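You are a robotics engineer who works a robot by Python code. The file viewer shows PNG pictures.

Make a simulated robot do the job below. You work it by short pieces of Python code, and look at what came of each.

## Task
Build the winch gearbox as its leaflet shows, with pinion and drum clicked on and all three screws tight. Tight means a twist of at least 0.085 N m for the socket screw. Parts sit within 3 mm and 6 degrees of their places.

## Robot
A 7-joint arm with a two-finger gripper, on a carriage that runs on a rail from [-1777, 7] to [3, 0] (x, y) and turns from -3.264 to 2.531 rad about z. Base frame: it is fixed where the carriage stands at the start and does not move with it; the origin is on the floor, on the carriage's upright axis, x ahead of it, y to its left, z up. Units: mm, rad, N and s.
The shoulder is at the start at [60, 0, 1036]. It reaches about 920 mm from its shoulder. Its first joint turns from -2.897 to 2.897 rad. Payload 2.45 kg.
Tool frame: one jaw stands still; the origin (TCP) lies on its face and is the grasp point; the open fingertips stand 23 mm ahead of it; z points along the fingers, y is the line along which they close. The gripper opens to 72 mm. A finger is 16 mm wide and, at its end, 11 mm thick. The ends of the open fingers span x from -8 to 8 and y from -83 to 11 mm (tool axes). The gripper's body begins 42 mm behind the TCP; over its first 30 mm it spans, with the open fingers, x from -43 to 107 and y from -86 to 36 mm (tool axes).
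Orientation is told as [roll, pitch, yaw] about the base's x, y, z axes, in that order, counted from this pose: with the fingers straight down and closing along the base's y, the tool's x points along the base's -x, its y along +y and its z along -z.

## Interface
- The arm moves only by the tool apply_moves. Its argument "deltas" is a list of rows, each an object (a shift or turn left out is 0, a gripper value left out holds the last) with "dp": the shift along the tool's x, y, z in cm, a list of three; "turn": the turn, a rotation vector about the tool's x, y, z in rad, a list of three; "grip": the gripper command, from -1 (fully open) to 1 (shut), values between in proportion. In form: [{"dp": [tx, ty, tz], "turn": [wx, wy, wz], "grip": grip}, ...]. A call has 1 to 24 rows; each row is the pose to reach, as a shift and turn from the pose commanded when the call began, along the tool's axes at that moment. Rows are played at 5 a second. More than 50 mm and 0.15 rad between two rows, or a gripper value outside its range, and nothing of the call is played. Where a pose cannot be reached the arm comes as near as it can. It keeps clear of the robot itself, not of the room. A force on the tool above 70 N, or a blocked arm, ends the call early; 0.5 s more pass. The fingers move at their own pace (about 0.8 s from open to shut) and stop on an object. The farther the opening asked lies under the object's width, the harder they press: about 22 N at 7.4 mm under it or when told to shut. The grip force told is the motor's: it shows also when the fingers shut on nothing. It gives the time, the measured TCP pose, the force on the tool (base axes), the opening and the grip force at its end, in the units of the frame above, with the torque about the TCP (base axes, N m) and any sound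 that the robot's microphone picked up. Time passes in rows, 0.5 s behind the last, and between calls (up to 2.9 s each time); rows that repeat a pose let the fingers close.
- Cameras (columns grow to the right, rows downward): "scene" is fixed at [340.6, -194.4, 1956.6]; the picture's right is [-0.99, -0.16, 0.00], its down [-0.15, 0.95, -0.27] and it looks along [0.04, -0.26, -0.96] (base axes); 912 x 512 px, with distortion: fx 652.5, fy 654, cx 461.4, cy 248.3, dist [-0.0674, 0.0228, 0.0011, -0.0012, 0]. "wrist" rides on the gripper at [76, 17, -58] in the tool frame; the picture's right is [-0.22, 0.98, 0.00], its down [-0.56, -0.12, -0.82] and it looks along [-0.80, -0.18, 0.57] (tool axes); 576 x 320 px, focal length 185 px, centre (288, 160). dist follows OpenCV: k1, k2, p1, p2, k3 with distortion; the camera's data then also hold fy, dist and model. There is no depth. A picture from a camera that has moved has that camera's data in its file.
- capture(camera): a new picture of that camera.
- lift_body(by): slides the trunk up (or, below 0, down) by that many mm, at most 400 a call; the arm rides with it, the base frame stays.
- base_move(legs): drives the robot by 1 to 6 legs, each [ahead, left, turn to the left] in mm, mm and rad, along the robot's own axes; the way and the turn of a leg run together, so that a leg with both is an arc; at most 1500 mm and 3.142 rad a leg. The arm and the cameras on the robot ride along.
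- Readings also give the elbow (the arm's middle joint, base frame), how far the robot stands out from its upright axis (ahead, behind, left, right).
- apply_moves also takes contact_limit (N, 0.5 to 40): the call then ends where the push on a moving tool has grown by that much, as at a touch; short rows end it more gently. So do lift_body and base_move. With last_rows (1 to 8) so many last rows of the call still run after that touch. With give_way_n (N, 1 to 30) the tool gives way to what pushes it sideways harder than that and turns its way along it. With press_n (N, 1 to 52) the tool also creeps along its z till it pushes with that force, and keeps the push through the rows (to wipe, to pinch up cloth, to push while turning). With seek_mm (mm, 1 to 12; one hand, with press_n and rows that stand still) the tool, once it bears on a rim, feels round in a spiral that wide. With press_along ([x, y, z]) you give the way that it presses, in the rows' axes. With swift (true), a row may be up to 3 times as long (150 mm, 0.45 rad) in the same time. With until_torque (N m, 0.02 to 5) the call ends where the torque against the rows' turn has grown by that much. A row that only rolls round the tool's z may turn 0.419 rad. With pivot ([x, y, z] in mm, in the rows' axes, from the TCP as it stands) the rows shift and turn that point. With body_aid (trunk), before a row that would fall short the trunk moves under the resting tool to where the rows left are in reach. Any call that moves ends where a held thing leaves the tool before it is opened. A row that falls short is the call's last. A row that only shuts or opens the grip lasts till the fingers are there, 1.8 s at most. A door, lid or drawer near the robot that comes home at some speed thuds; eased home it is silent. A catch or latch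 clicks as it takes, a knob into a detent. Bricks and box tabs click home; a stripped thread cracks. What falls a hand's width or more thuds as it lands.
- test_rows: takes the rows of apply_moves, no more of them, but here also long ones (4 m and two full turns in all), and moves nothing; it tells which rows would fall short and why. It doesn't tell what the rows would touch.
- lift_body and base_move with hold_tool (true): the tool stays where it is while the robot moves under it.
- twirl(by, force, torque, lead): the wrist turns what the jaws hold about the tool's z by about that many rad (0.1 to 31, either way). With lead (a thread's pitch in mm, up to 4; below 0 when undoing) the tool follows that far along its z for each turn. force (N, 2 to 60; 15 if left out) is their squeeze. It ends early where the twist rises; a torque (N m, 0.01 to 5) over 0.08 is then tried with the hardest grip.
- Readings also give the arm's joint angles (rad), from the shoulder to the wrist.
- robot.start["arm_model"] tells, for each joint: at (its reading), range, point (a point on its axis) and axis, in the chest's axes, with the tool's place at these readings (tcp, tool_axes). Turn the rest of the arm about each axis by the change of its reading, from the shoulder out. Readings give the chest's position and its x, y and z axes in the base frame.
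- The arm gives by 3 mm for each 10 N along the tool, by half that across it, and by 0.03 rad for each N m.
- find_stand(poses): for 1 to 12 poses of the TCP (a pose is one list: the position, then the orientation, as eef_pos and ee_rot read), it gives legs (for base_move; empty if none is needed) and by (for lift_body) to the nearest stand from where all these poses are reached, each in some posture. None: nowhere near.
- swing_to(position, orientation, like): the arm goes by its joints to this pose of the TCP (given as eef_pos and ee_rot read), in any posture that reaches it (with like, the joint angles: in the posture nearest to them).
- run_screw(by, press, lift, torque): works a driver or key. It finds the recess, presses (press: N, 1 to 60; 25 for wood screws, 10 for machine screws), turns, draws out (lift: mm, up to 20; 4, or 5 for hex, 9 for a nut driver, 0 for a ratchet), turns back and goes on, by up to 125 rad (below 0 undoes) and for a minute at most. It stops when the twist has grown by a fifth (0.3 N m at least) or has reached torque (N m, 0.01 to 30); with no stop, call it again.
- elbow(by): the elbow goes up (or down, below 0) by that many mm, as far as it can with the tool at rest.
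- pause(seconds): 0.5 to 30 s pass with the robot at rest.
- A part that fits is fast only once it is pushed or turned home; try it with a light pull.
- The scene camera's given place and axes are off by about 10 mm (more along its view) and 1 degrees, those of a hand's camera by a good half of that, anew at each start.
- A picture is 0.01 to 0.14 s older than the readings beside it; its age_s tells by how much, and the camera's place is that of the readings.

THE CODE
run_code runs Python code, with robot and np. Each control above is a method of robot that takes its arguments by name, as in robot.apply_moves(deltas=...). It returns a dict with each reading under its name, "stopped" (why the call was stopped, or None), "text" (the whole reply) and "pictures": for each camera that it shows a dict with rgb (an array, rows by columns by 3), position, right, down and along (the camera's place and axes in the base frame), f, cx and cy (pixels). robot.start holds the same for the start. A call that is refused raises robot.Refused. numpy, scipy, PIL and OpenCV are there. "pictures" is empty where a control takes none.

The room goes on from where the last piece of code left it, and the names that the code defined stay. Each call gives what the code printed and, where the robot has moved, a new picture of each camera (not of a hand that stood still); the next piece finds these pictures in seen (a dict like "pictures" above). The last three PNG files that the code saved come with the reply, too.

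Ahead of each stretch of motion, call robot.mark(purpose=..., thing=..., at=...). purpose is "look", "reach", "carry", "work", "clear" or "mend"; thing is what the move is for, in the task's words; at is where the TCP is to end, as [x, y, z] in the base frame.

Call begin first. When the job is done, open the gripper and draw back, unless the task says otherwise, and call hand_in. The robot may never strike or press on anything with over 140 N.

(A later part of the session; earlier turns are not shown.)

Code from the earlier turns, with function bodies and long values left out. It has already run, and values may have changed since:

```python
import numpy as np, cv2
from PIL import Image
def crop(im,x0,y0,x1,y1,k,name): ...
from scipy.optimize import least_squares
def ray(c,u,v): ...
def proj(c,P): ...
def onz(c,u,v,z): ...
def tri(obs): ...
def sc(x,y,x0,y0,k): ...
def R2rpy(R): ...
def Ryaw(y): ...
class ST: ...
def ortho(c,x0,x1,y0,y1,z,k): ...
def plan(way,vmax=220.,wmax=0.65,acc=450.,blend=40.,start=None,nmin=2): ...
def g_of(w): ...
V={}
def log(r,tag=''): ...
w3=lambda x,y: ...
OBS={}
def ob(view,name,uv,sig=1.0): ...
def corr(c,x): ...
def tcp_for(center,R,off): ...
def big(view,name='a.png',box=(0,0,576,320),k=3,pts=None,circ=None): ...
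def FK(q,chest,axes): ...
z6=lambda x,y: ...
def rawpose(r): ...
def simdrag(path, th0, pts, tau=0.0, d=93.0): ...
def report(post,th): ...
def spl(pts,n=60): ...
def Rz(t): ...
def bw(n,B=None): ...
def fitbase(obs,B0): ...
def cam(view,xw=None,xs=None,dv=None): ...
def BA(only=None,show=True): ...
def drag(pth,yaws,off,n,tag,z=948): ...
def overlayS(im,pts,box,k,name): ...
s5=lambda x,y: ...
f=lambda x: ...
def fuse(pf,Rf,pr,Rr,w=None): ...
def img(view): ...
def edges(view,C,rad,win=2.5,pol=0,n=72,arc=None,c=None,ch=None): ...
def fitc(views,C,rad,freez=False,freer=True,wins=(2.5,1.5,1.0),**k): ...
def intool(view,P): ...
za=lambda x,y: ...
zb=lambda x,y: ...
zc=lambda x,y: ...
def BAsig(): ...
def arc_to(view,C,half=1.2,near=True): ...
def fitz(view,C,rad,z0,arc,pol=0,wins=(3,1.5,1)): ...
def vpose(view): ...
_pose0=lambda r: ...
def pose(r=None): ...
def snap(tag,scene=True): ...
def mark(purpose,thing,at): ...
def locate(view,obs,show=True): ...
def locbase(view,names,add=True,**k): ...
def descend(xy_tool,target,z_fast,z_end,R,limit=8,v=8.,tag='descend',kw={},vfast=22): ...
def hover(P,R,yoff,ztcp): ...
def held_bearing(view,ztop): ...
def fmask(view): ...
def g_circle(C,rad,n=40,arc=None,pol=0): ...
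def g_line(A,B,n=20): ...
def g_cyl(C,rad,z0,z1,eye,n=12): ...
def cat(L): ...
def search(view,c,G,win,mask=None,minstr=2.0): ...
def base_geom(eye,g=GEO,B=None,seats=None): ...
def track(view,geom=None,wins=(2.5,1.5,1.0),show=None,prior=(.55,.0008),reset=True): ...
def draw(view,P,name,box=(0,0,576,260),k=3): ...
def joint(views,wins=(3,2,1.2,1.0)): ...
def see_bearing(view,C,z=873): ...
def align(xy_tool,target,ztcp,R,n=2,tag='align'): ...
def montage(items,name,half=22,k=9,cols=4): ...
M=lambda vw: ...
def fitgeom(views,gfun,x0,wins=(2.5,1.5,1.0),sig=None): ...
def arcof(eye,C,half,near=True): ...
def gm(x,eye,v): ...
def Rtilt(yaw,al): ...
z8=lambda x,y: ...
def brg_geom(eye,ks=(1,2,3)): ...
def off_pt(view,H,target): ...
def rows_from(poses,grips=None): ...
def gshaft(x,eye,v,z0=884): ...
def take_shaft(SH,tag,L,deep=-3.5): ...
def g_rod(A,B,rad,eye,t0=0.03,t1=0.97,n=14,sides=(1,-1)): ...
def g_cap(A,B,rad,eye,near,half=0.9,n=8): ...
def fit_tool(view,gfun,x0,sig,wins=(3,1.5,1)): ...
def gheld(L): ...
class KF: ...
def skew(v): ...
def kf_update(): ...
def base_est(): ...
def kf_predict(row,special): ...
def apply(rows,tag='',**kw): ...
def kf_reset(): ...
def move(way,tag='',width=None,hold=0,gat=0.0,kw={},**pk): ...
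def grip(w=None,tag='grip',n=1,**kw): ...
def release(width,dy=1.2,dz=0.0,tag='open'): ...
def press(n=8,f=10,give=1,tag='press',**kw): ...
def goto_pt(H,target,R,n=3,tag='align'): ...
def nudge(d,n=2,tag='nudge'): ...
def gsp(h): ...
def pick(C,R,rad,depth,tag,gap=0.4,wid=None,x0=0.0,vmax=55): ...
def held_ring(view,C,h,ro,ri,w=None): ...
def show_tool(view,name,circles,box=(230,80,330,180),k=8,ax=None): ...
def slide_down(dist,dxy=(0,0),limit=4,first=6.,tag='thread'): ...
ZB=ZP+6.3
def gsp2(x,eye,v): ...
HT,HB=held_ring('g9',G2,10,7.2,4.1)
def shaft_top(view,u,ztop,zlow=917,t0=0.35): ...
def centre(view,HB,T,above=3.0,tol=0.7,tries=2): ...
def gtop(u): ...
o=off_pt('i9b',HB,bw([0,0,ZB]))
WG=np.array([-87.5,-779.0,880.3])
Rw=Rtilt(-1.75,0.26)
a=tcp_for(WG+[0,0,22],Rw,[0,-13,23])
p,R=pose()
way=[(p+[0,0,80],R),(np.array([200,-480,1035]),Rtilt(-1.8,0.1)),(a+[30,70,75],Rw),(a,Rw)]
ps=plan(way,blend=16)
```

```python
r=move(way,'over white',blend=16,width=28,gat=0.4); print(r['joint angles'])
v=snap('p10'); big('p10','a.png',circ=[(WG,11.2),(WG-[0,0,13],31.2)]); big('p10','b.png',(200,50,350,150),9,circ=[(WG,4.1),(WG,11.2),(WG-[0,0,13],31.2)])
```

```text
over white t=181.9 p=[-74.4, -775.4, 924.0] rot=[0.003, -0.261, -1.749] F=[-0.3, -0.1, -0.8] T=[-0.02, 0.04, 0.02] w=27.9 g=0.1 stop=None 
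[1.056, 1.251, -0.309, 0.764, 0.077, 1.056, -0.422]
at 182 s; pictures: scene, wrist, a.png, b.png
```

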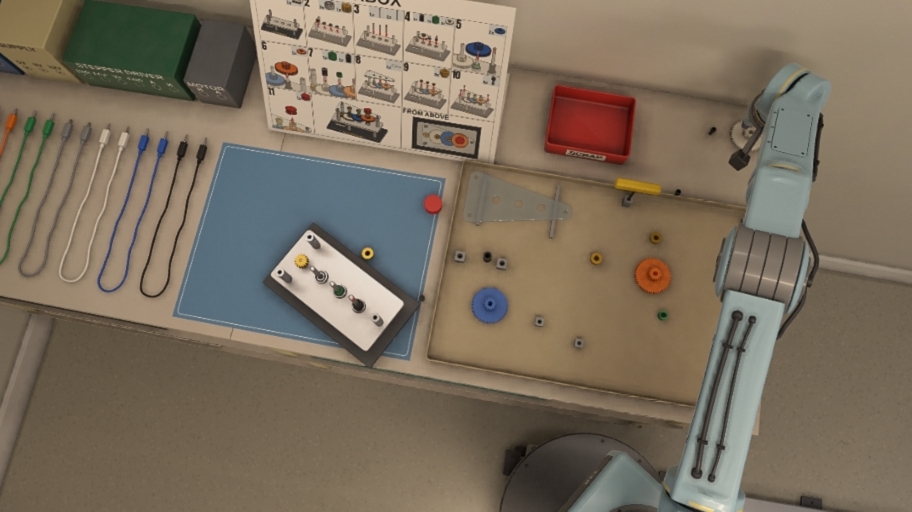

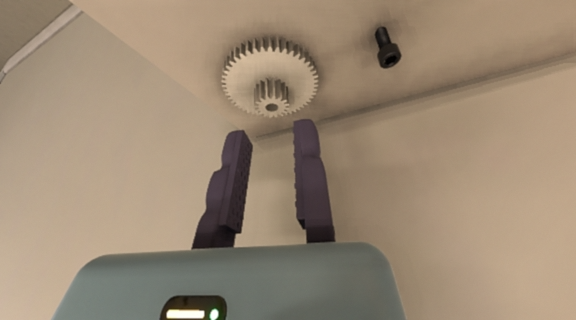

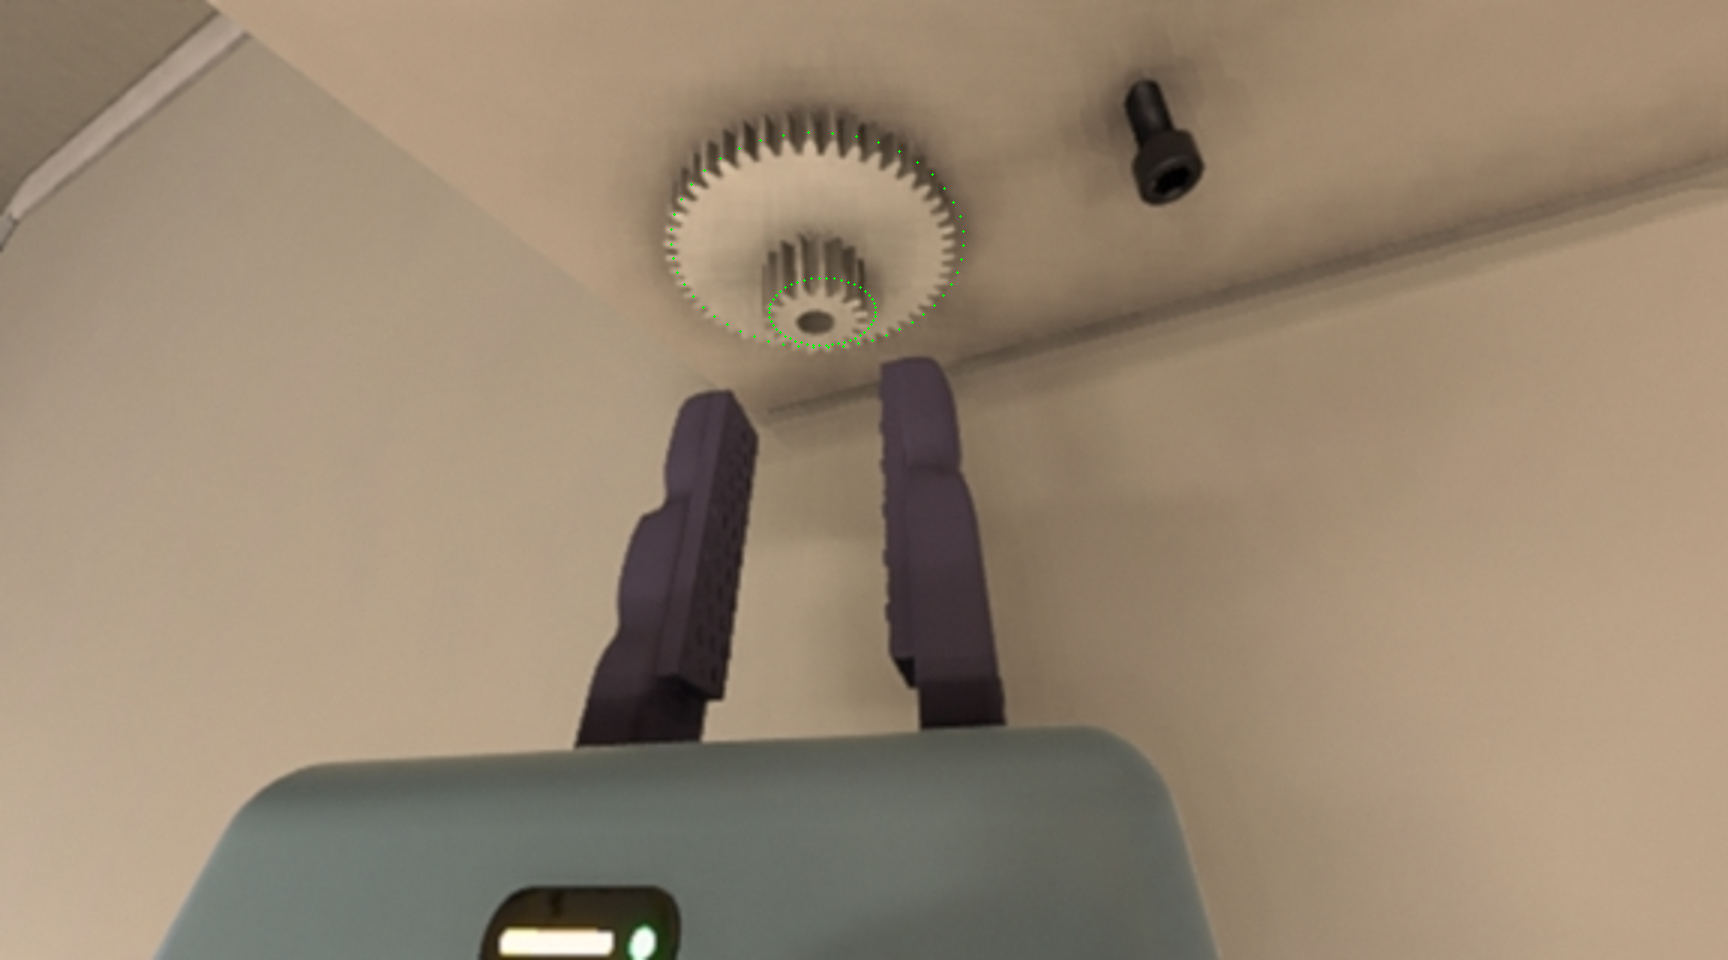

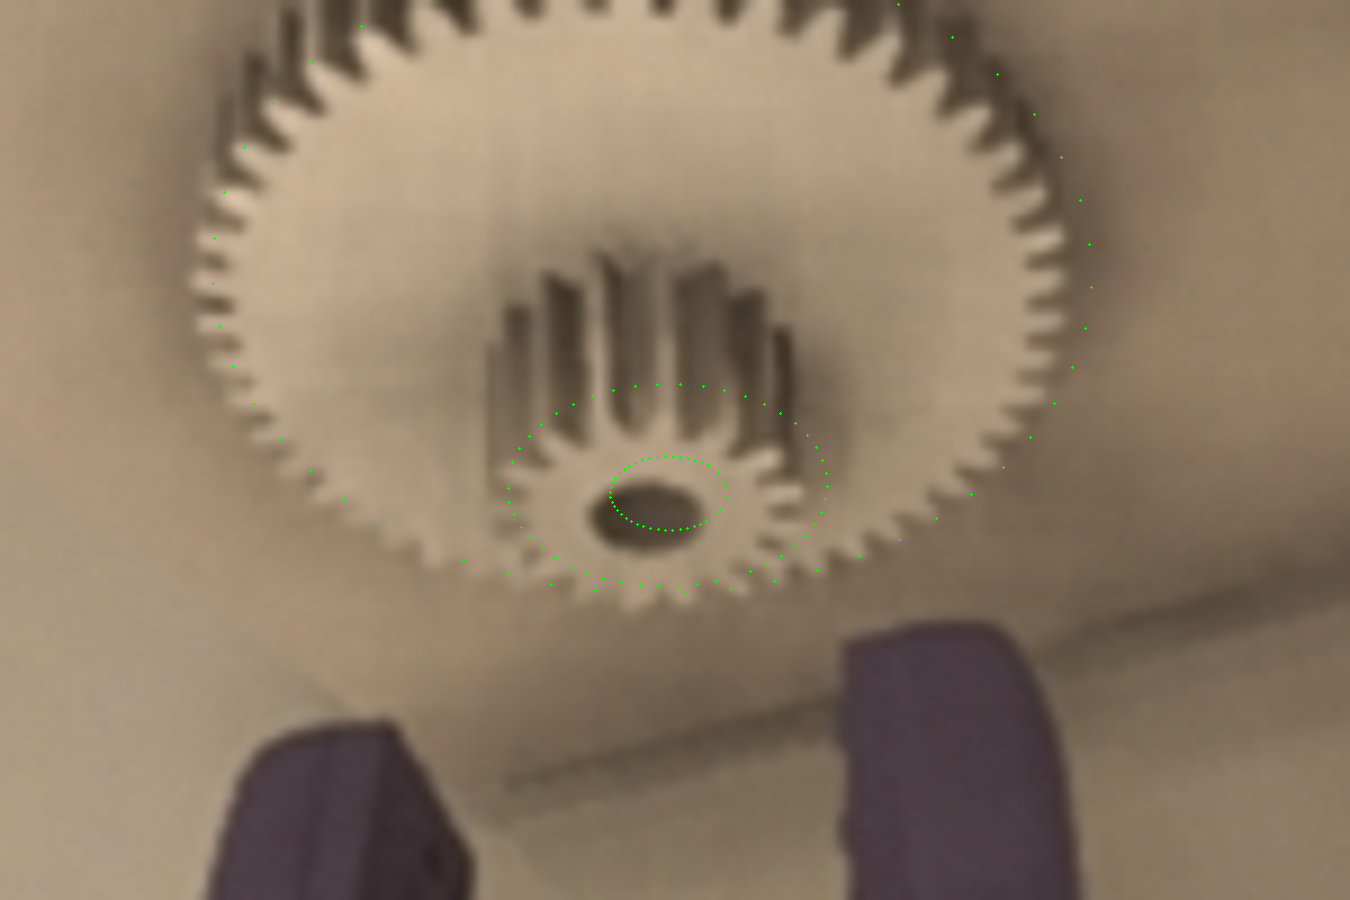

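```python
z9=lambda x,y: sc(x,y,200,50,9); c=cam('p10')
tips=[z9(190,280),z9(196,235),z9(207,190),z9(232,147),z9(262,104),z9(305,66),z9(357,32),z9(1068,283),z9(1064,238),z9(1050,193),z9(1022,151),z9(990,109),z9(946,70),z9(1062,325),z9(196,324),z9(427,565)]
for zt in (866.5,868.5):
    P=np.array([onz(c,*t,zt)[:2] for t in tips]); so=least_squares(lambda x: np.linalg.norm(P-x[:2],axis=1)-x[2],[-88,-780,31]); print(zt,so.x,np.abs(so.fun).max())
    d=ray(c,*z9(646,516)); o=c['position']; t=((so.x[:2]-o[:2])@d[:2])/(d[:2]@d[:2]); print('   hub top',o+t*d)
print(fitc('p10',onz(c,*z9(646,516),880.5),4.1,pol=1,wins=(1.5,1,1)))
print('scr1',tri([(c,*w3(1170,181)),(cam('S'),*OBS[('S','scr1head')][0]),(cam('p7'),*w3(1152,551))]), 'foot',onz(c,*w3(1142,96),860.3))
```

```text
866.5 [ -89.918 -780.353   31.685] 0.2846990686171793
   hub top [ -89.993 -780.317  880.4  ]
868.5 [ -88.94  -778.311   30.97 ] 0.2782719289808071
   hub top [ -89.014 -778.276  882.086]
(array([ -90.001, -780.533,  880.5  ]), np.float64(4.049526741328872), 0.08708564465880422, 72)
scr1 (array([ -20.886, -774.382,  878.588]), [array([ 0.5, -1.8]), array([ 1.1, -0.4]), array([ 0.7, -0.5])]) foot [ -21.459 -773.526  860.3  ]
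at 182 s; pictures: none, as the robot has not moved
```

```python
WG=np.array([-89.6,-779.7,881.0]); r=pick(WG,Rw,9.0,9.0,'g10',gap=0.6,x0=0.5)
def held_gear(view,C,h=20.5):
    c=cam(view); p,R=vpose(view); w=V[view]['width']
    C0=C+R@[0,-8.5-intool(view,C)[1],0]
    C1,rr,e,m=fitc(view,C0,4.1,pol=1,wins=(3,1.5,1)); t=intool(view,C1); ax=R.T@[0,0,-1.]; print('held top',t.round(2),round(rr,2),round(e,2),m)
    return t,t+h*ax,R
HT,HB,Rpk=held_gear('g10',WG); show_tool('g10','a.png',[(HT,4.1),(HT,11.2),(HT+(HB-HT)*13.7/20.5,31.25),(HB,31.25)],box=(190,70,370,190),k=7)
print(HB,R2rpy(Rpk))
```

```text
down t=183.0 p=[-78.2, -775.1, 894.4] rot=[0.005, -0.261, -1.751] F=[-0.3, 1.0, -0.2] T=[0.01, -0.01, -0.04] w=27.9 g=0.0 stop=None 
grip t=183.8 p=[-78.1, -775.1, 894.7] rot=[0.003, -0.263, -1.749] F=[0.3, 0.0, 0.8] T=[-0.01, 0.03, 0.01] w=17.5 g=21.4 stop=None mean force: [-0.29, -0.23, 0.58]
held top [-1.66 -8.69 14.17] 4.06 0.09 72
[ 3.644 -8.737 33.972] [ 0.002 -0.262 -1.749]
at 184 s; pictures: scene, wrist, a.png
```

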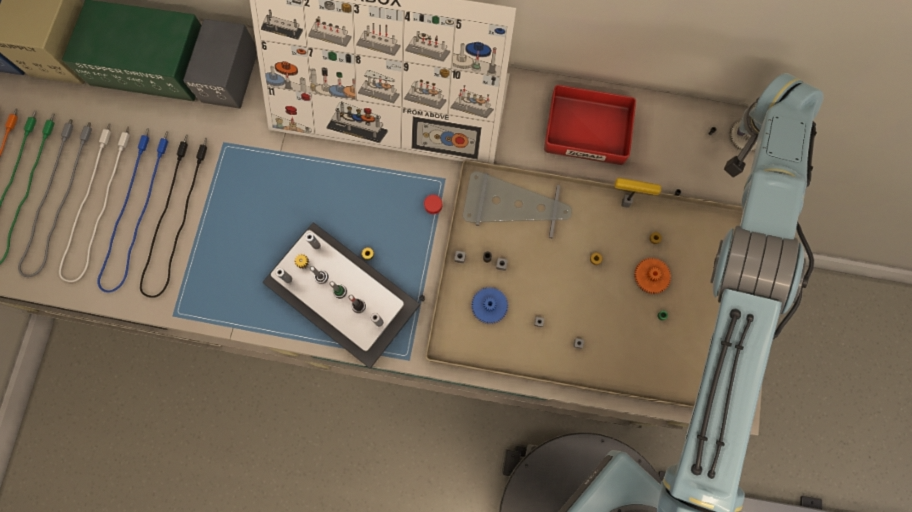

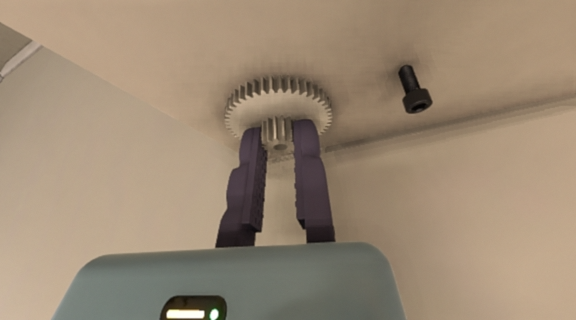

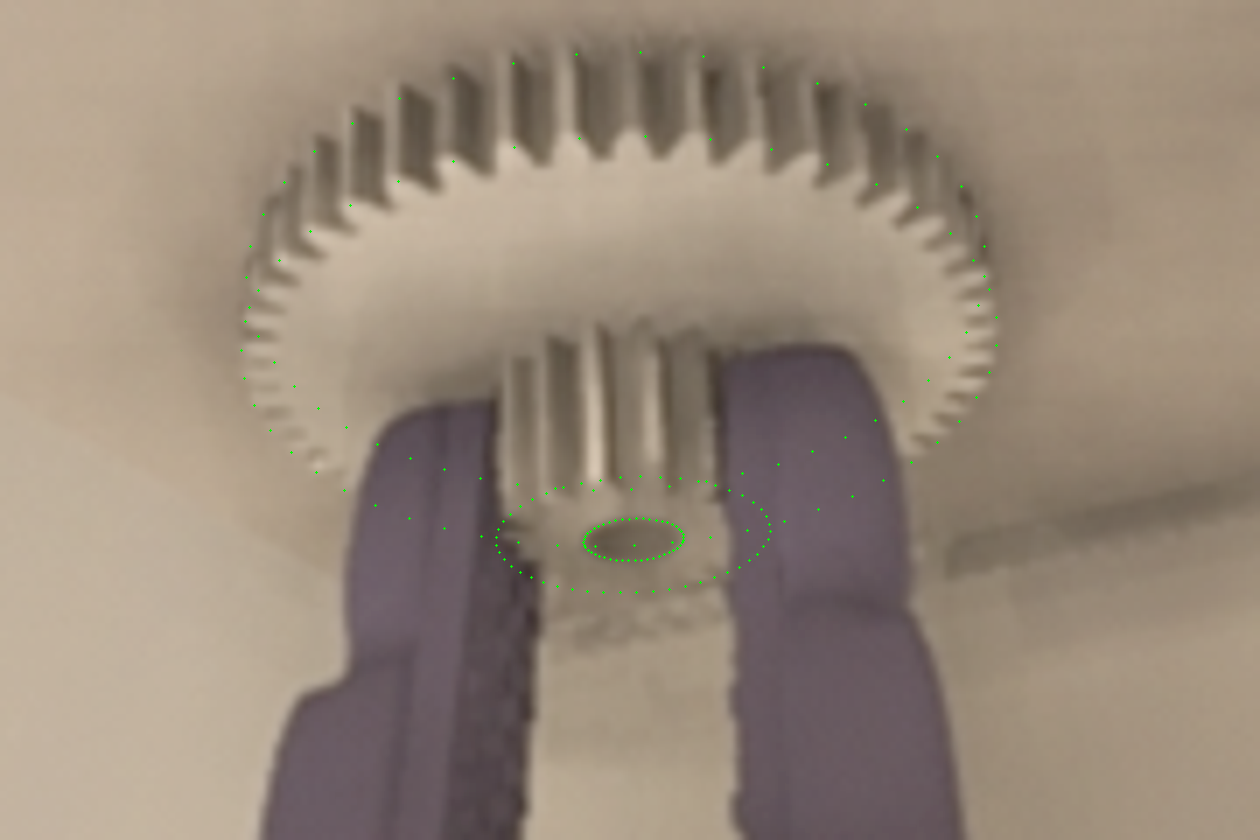

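```python
Rq=Rz(-0.53)@Rpk; T1=bw([0,-40,980.7])+[0.4,0.3,0]
a=tcp_for(T1+[0,0,10],Rq,HB); mark('carry','white gear',a-[0,0,68])
p,R=pose()
way=[(p+[0,25,120],Rpk),(np.array([250,-520,1045]),Rz(-0.3)@Rpk),(a+[-15,-15,24],Rq),(a,Rq)]
ps=plan(way,blend=45); print(len(ps),robot.test_rows(deltas=rows_from(ps[:24]))['text'])
r=move(way,'over shaft1',blend=45,hold=1)
v=snap('h10',False); track('h10',show='b.png'); o=off_pt('h10',HB,T1); print(o,'gear axis',vpose('h10')[1]@Rpk.T@[0,0,1])
show_tool('h10','a.png',[(HT,4.1),(HT+(HB-HT)*13.7/20.5,31.25),(HB,31.25)],box=(190,30,370,190),k=6,ax=(HB-HT)/20.5)
```

```text
24 every row is in reach
over shaft1 t=189.1 p=[623.1, -375.0, 1026.6] rot=[0.002, -0.264, -2.278] F=[0.3, -1.0, -0.7] T=[-0.03, 0.01, -0.03] w=17.5 g=21.9 stop=None 
over shaft1 t=189.6 p=[620.5, -378.2, 1024.7] rot=[0.004, -0.262, -2.278] F=[0.8, 0.0, -0.4] T=[0.0, 0.0, -0.02] w=17.5 g=21.8 stop=None 
track h10 [ 0.28  0.48 -0.07] [ 0.3 -0.4 -0.2] n 190 med px 0.18
[-0.087  0.344 10.625] gear axis [-0.001  0.001  1.   ]
at 190 s; pictures: scene, wrist, b.png, a.png
```

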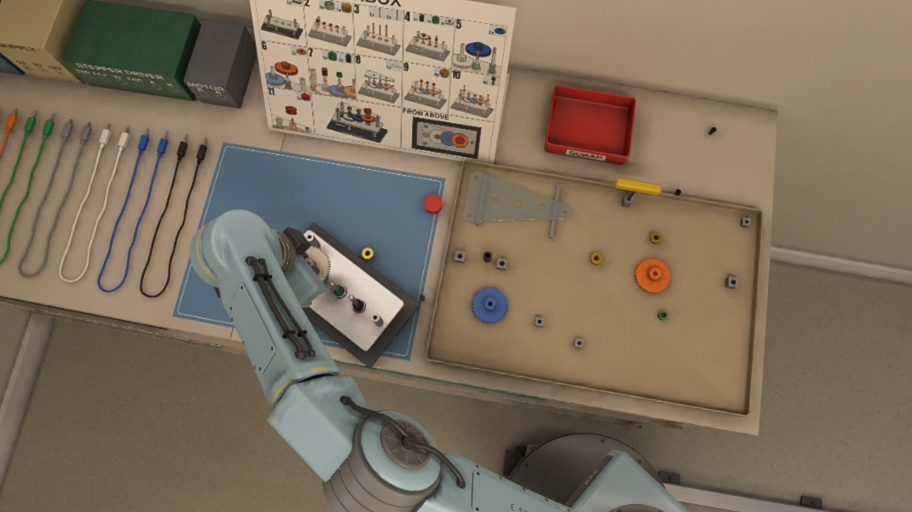

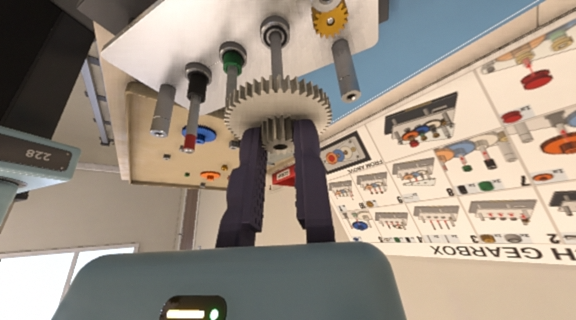

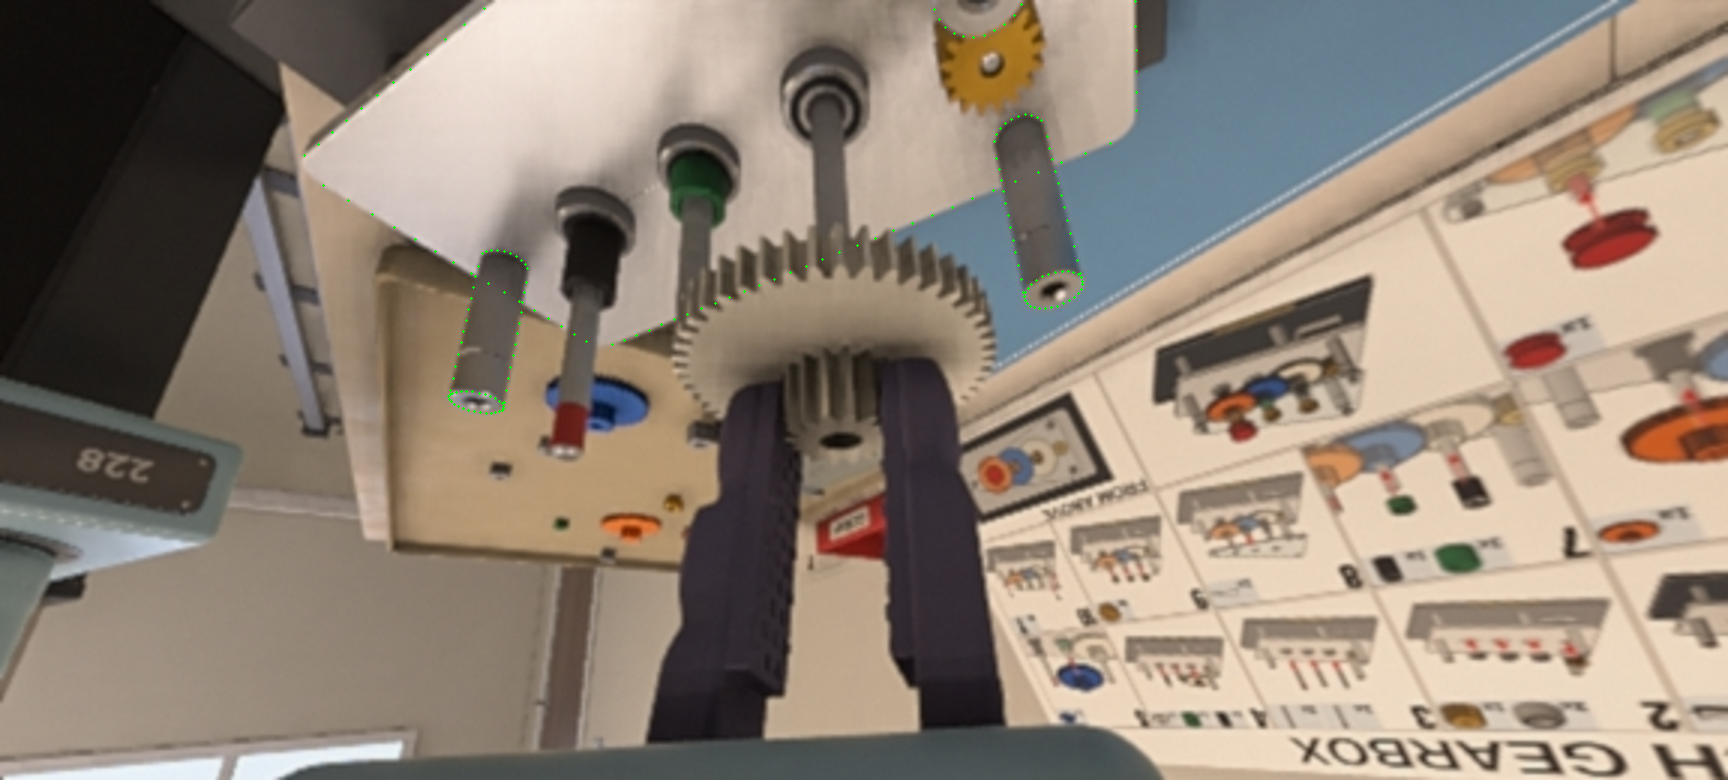

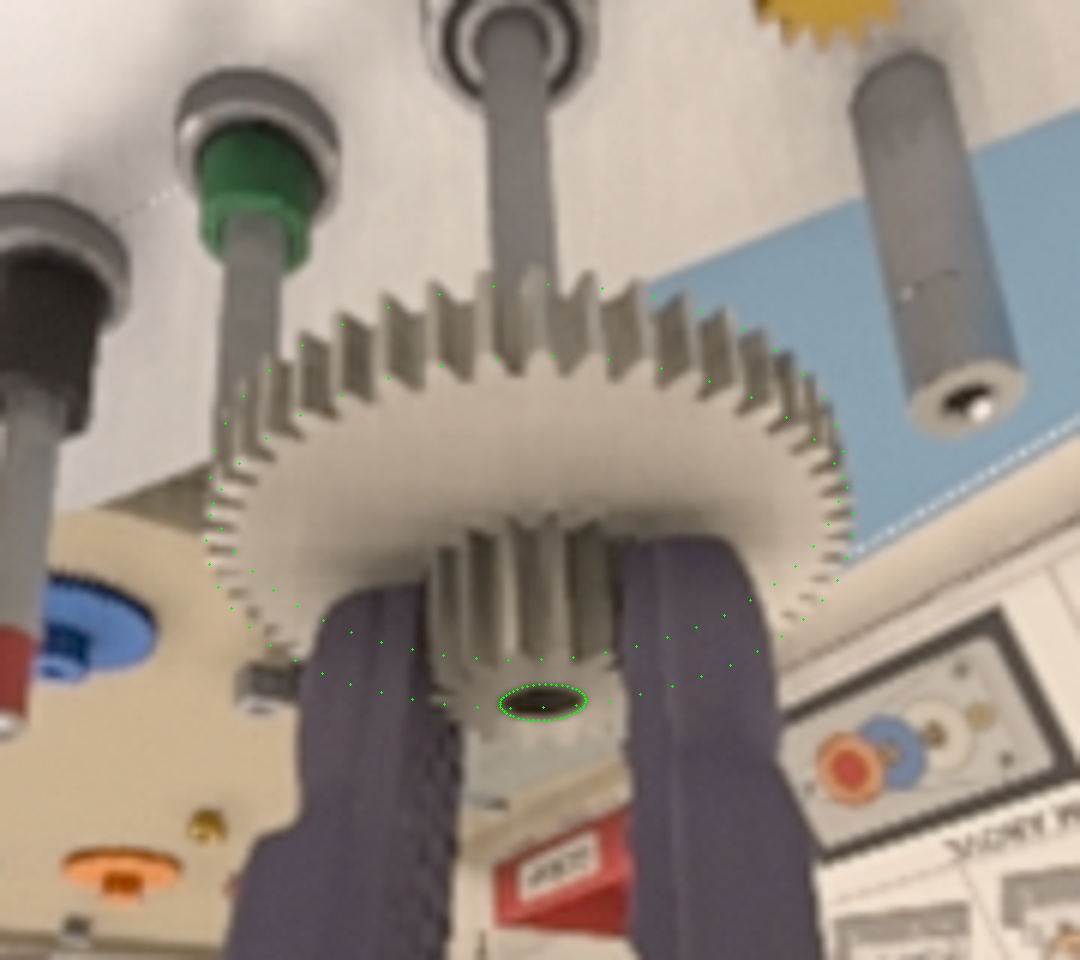

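```python
print(pose()); print(o,HB,HT,T1)
big('h10','a.png',(150,60,450,300),3)
```

```text
(array([ 620.592, -376.487, 1025.11 ]), array([[ 0.627,  0.761, -0.165],
       [ 0.735, -0.648, -0.199],
       [-0.259,  0.003, -0.966]]))
[-0.087  0.344 10.625] [ 3.644 -8.737 33.972] [-1.663 -8.689 14.171] [ 610.689 -375.254  980.7  ]
at 190 s; pictures: a.png
```

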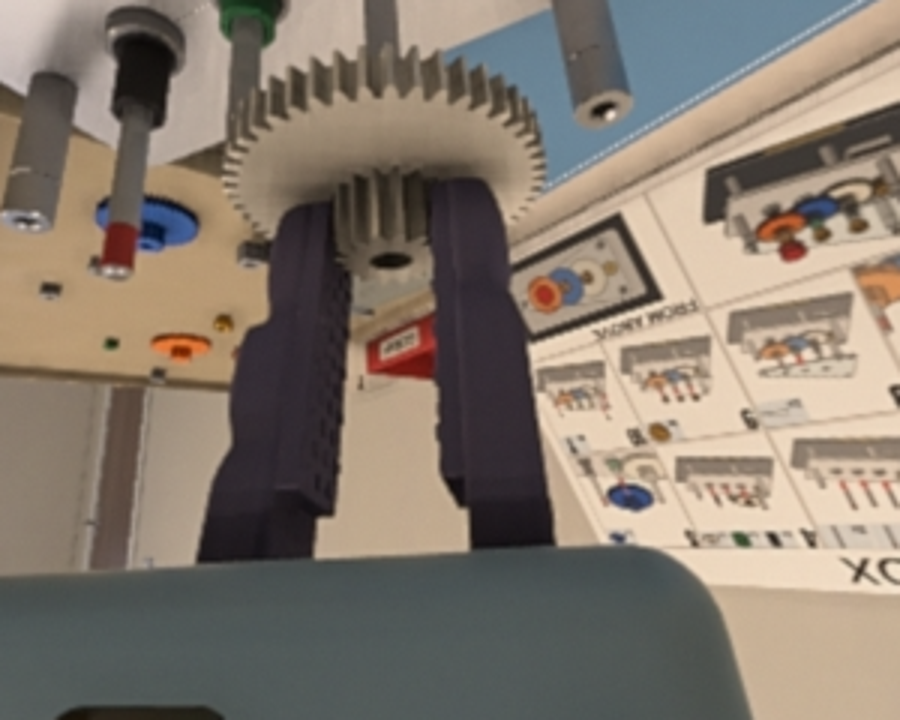

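```python
p,R=vpose('h10'); pf=p-[0,0,o[2]+980.7-ZB]
for n,P in [('red',bw([0,40,994.5])),('s2',bw([0,0,980.7])),('s1',bw([0,-40,980.7])),('pL',bw([36,-82.3,967.4])),('pR',bw([-36,-82.3,967.4])),('pN',bw([0,83.1,967.4])),('pin',bw([0,-80.4,932.7]))]:
    print(n,(R.T@(P-pf)).round(1))
print(pf)
```

```text
red [-33.7 -86.2 -32. ]
s2 [-21.3 -47.3 -20.9]
s1 [-12.4  -8.4 -23.2]
pL [ 34.3  24.5 -21.8]
pR [-33.4  41.   -3.6]
pN [ -36.3 -128.2   -3.4]
pin [ 9.  30.8 20.9]
[ 620.592 -376.487  955.11 ]
at 190 s; pictures: none, as the robot has not moved
```

```python
mark('carry','white gear',pf)
r=slide_down(70.0,limit=4,first=13.0); snap('i10',False); track('i10'); print(off_pt('i10',HB,bw([0,-40,ZB])).round(2))
big('i10','a.png',(150,30,450,270),3)
```

```text
thread t=193.4 p=[618.5, -378.2, 957.2] rot=[0.002, -0.262, -2.278] F=[-0.2, 0.8, 0.5] T=[0.03, 0.0, -0.01] w=17.5 g=21.8 stop=stopped in row 16: the force on the tool changed by as much as was asked; the commanded pose now lies on the row's line, as far along as the tool got stopped in row 16: the force on the tool changed by as much as was asked; the commanded pose now lies on the row's line, as far along as the tool got
track i10 [ 0.48  0.38 -0.08] [-0.4 -0.4  0.7] n 213 med px 0.28
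[-1.2  -0.59  2.35]
at 193 s; pictures: scene, wrist, a.png
```

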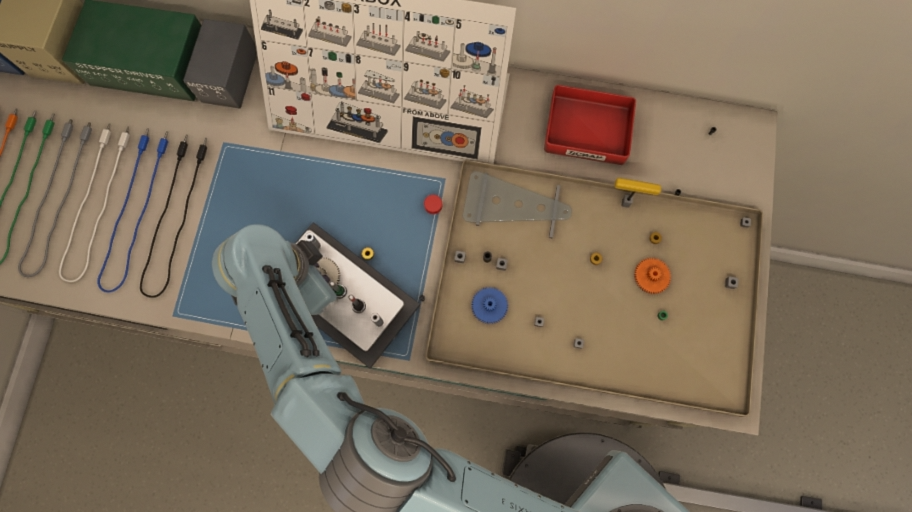

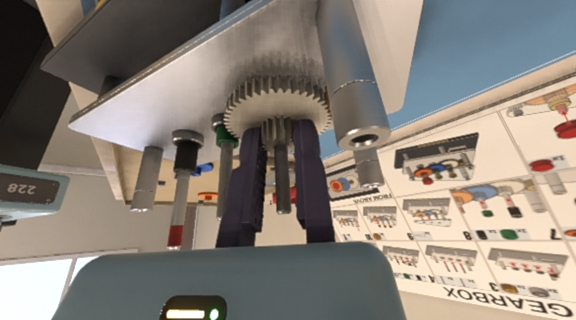

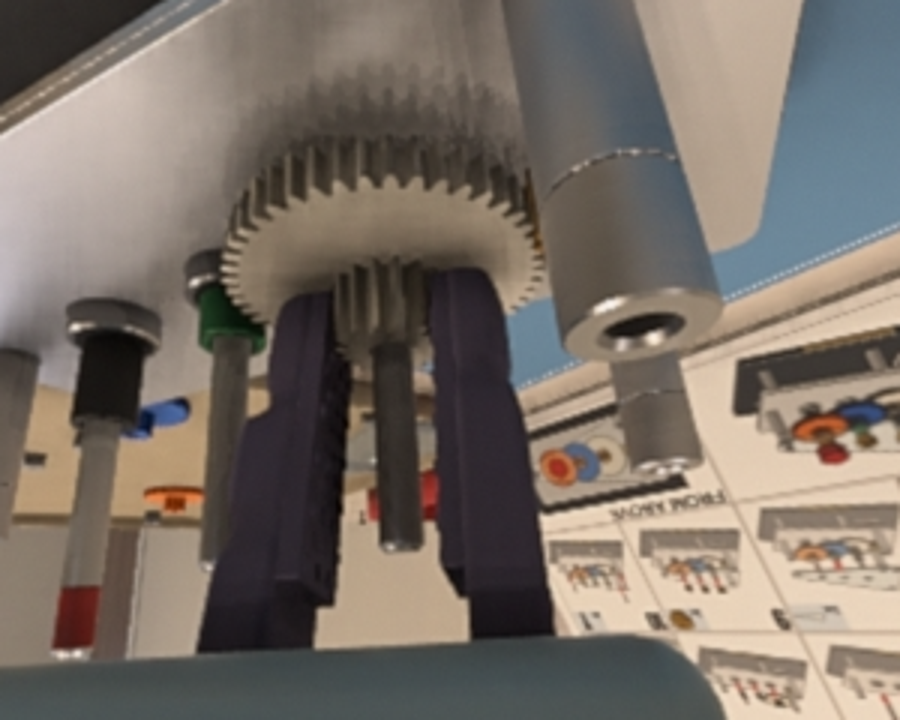

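```python
p,R=pose()
mark('clear','white gear',p+[0,0,72]); release(24,2.0)
Cb=np.array([330.5,-387,884.]); Rb=Ryaw(-1.2)
hv=hover(Cb,Rb,-14,884+23+20); p,R=base_est()
mark('reach','blue gear',hv)
r=move([(p+[0,0,82],R),(np.r_[hv[:2]+[60,0],1035],Rb),(hv,Rb)],'toblue',width=30,gat=0.5,blend=25)
snap('p11'); big('p11','a.png',(150,30,450,270),3,circ=[(Cb,4.1),(Cb-[0,0,13.5],31.25)])
```

```text
open t=194.1 p=[621.4, -379.1, 959.8] rot=[0.002, -0.262, -2.278] F=[-0.1, 0.5, -0.4] T=[-0.02, -0.03, -0.02] w=23.6 g=0.1 stop=None 
toblue t=197.8 p=[343.9, -382.2, 925.9] rot=[0.0, 0.004, -1.202] F=[-0.2, 0.7, -1.4] T=[-0.02, 0.01, 0.01] w=29.4 g=0.1 stop=None
at 198 s; pictures: scene, wrist, a.png
```

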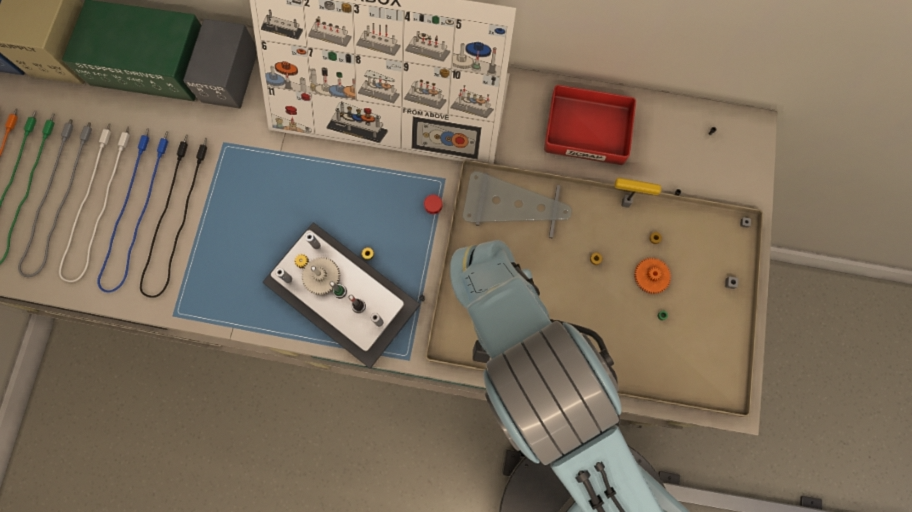

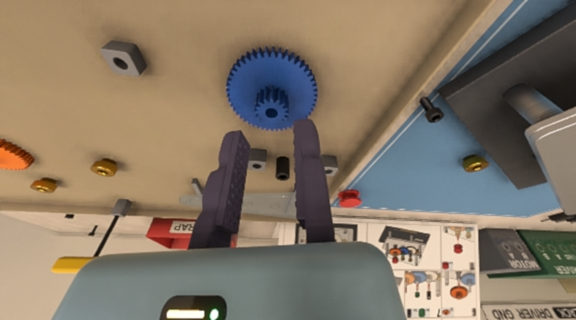

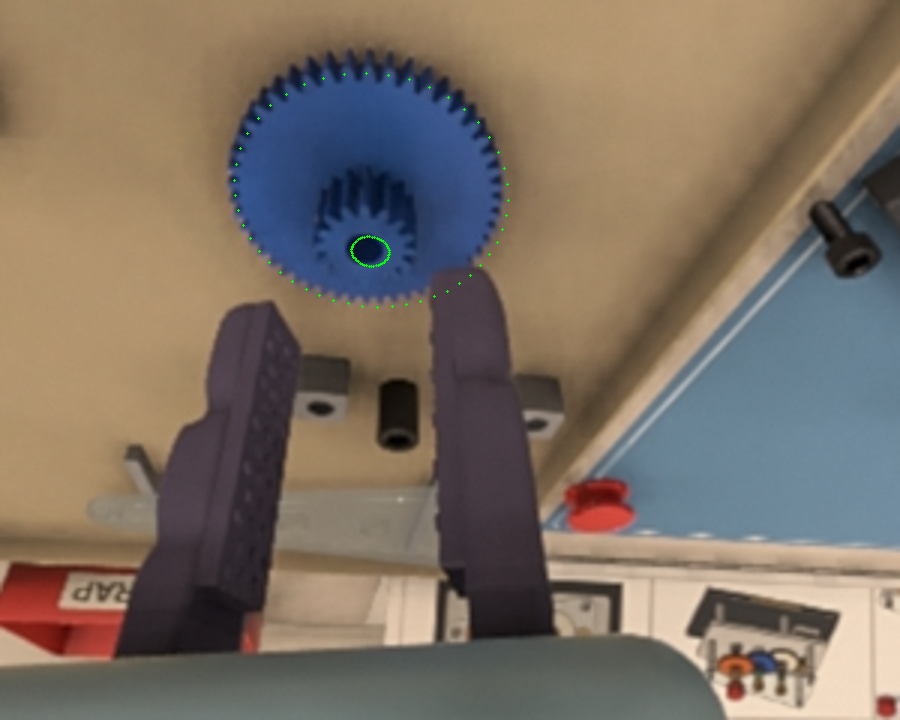

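```python
C1,rr,e,m=fitc('p11',Cb,4.1,pol=1,wins=(3,1.5,1)); print(C1.round(2),rr,e,m)
C2,rr2,e,m=fitc('p11',Cb-[0,0,13.5],30.5,wins=(3,1.5,1)); print(C2.round(2),rr2,e,m)
big('p11','a.png',(215,35,335,140),8,circ=[(C1,rr),(C1-[0,0,13.5],31.25),(C1-[0,0,20.5],31.25),(C1,10.)])
print(V['p10']['p'],V['g10']['p'])
crop(V['p11']['s']['rgb'] if 's' in V['p11'] else seen['scene']['rgb'],250,0,520,170,5,'b.png')
```

```text
[ 329.13 -386.58  884.  ] 4.022103315896791 0.08567892609609679 72
[ 328.96 -385.74  870.5 ] 31.013634326979577 0.2633279465601129 54
[ -75.35  -775.503  923.666] [ -78.164 -775.817  894.283]
at 198 s; pictures: a.png, b.png
```

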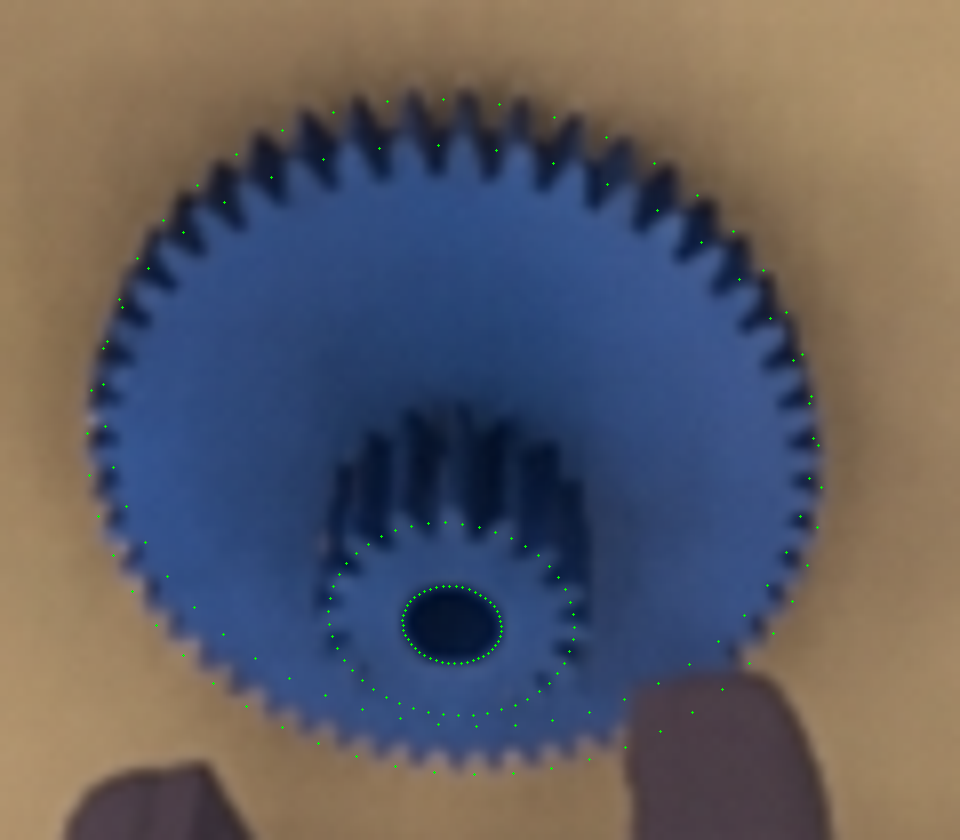

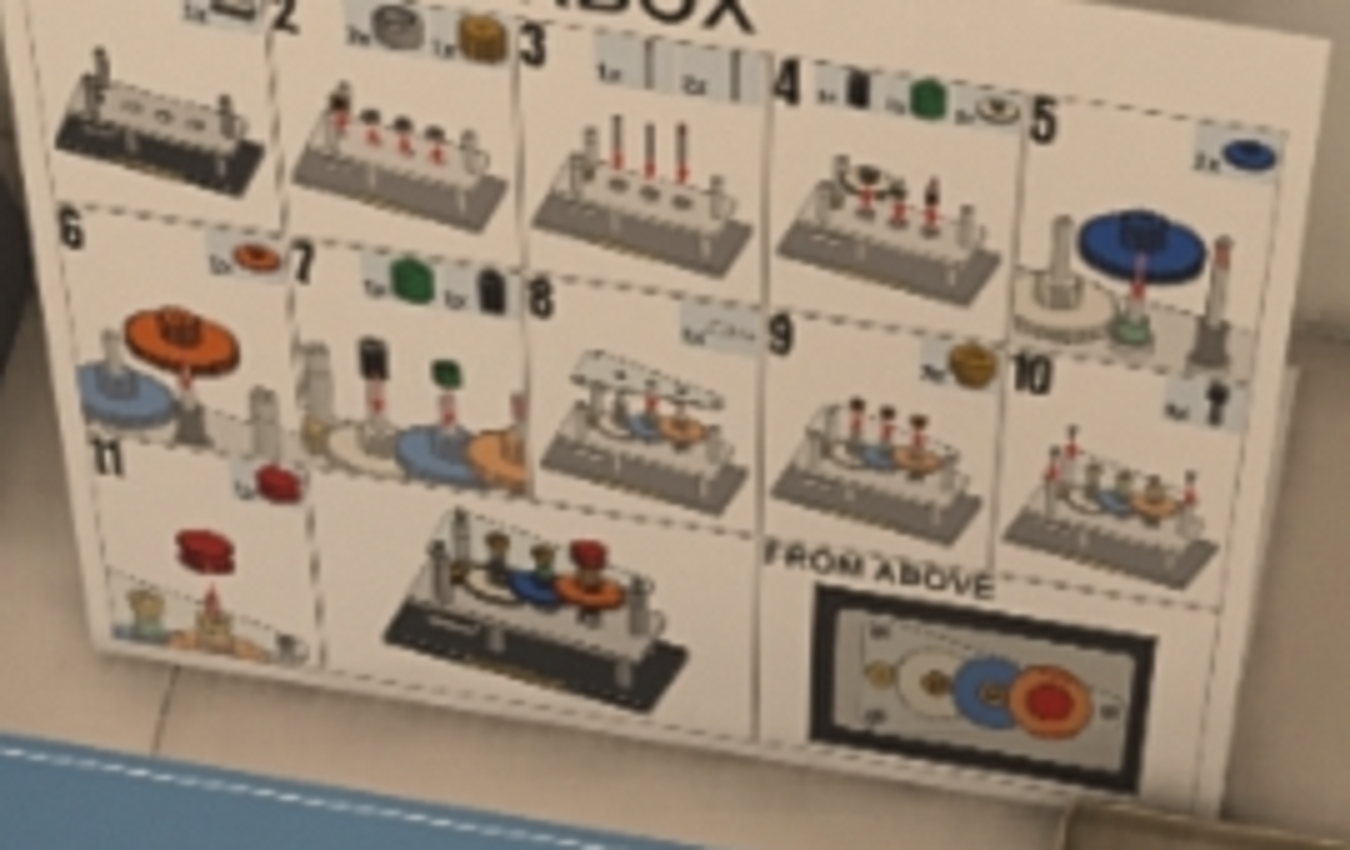

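```python
Cb=np.array([329.1,-386.4,884.]); mark('reach','blue gear',tcp_for(Cb-[0,0,10],Rb,[0,-10.4,23]))
pick(Cb,Rb,10.0,10.0,'g11')
HT,HB,Rp=held_gear('g11',Cb,21.0)
show_tool('g11','a.png',[(HT,4.1),(HT+(HB-HT)*14/21,31.25),(HB,31.25)],box=(210,0,350,130),k=7)
```

```text
down t=199.0 p=[338.6, -382.5, 896.6] rot=[0.0, 0.002, -1.202] F=[0.0, -0.2, 0.3] T=[0.01, 0.01, 0.02] w=29.4 g=0.0 stop=None 
grip t=199.5 p=[338.6, -382.6, 896.6] rot=[0.0, 0.002, -1.202] F=[0.8, -0.3, -0.3] T=[-0.01, 0.03, 0.0] w=18.1 g=21.9 stop=None mean force: [-0.05, 0.1, 0.09]
held top [-1.74 -9.38 12.47] 4.14 0.09 72
at 200 s; pictures: scene, wrist, a.png
```

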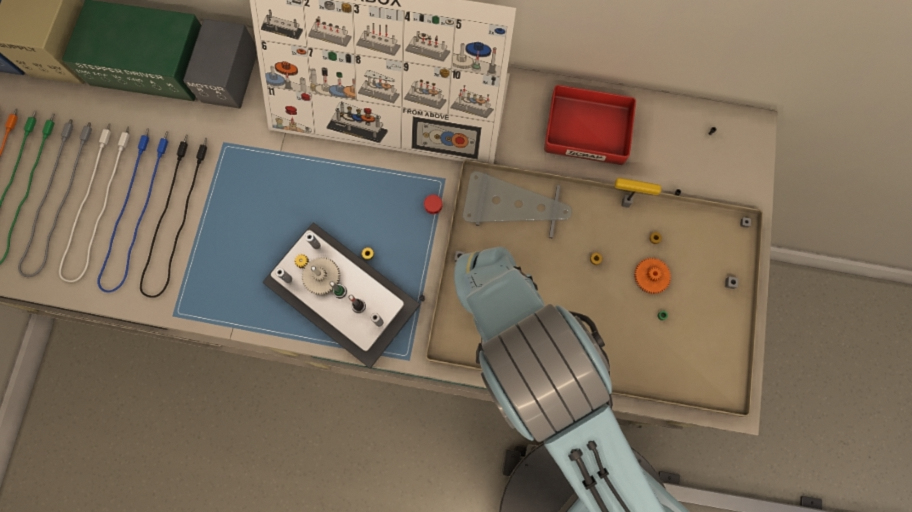

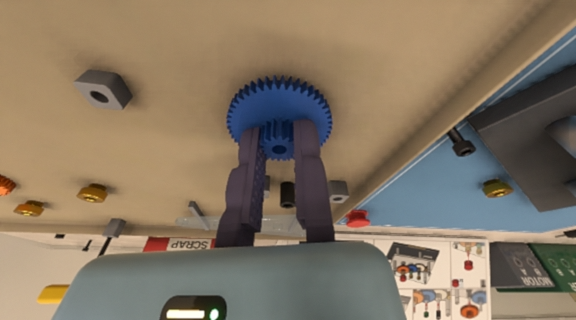

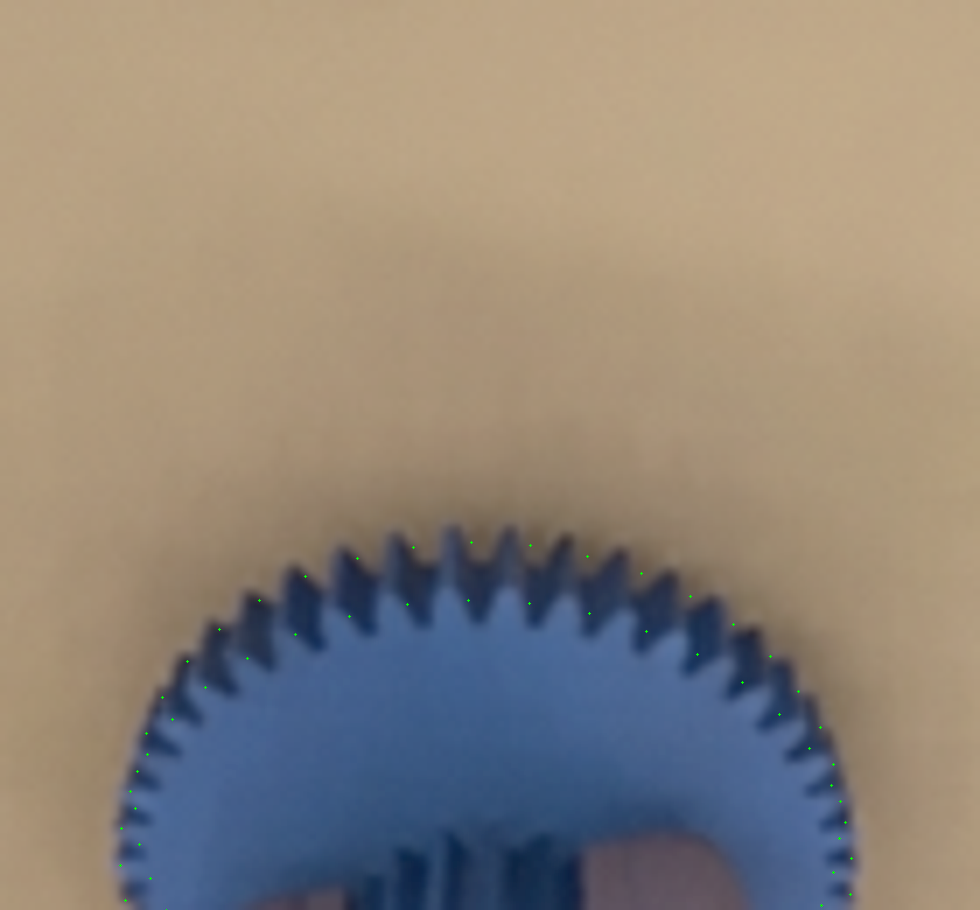

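```python
from scipy.signal import find_peaks
from scipy.ndimage import map_coordinates
def tips(view,C,z,score,r0=27,r1=36,arc=None,thr=0.5,n=1440):
    """radial reach of a colour mask on plane z -> tooth tips (world xy)"""
    c=cam(view); im=score(img(view).astype(float)); a=np.linspace(0,2*np.pi,n,endpoint=False); rs=np.arange(r0,r1,0.05)
    P=np.stack([C[0]+rs[None]*np.cos(a)[:,None],C[1]+rs[None]*np.sin(a)[:,None],z+0*a[:,None]*rs[None]],-1)
    uv=proj(c,P.reshape(-1,3)); s=map_coordinates(im,[uv[:,1],uv[:,0]],order=3,mode='nearest').reshape(n,-1)
    return a,rs,s
blue=lambda I:(I[...,2]-I[...,0])/(I.sum(-1)+30)
def rect(view,C,z,name,half=38,k=12,circ=()):
    c=cam(view); p,R=vpose(view); ex=R[:,0]*[1,1,0]; ex/=np.linalg.norm(ex); ey=np.cross(ex,[0,0,1.])
    g=(np.arange(2*half*k)+0.5)/k-half; X,Y=np.meshgrid(g,g)
    P=np.array([C[0],C[1],z])+(-Y[...,None])*ex+X[...,None]*ey
    uv=proj(c,P.reshape(-1,3)).reshape(*X.shape,2).astype(np.float32)
    o=cv2.remap(img(view),uv[...,0],uv[...,1],cv2.INTER_CUBIC); o=(255*(o/255.)**0.7).astype(np.uint8)
    for r_ in circ: cv2.circle(o,(half*k,half*k),int(r_*k),(0,255,0),1)
    if name: Image.fromarray(o).save(name)
    return o
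p,R=vpose('g11'); Cg=p+R@HT; print(Cg)
A=rect('p11',Cb,870.5,None,circ=[31.25,28.44],k=10); B=rect('g11',Cg,870.5,None,circ=[31.25,28.44],k=10)
Image.fromarray(np.hstack([A,B])).save('a.png')
A=rect('p11',Cb,863.5,None,circ=[31.25,28.44],k=10); B=rect('g11',Cg,863.5,None,circ=[31.25,28.44],k=10)
Image.fromarray(np.hstack([A,B])).save('b.png')
```

```text
[ 330.435 -387.282  883.999]
at 200 s; pictures: a.png, b.png
```

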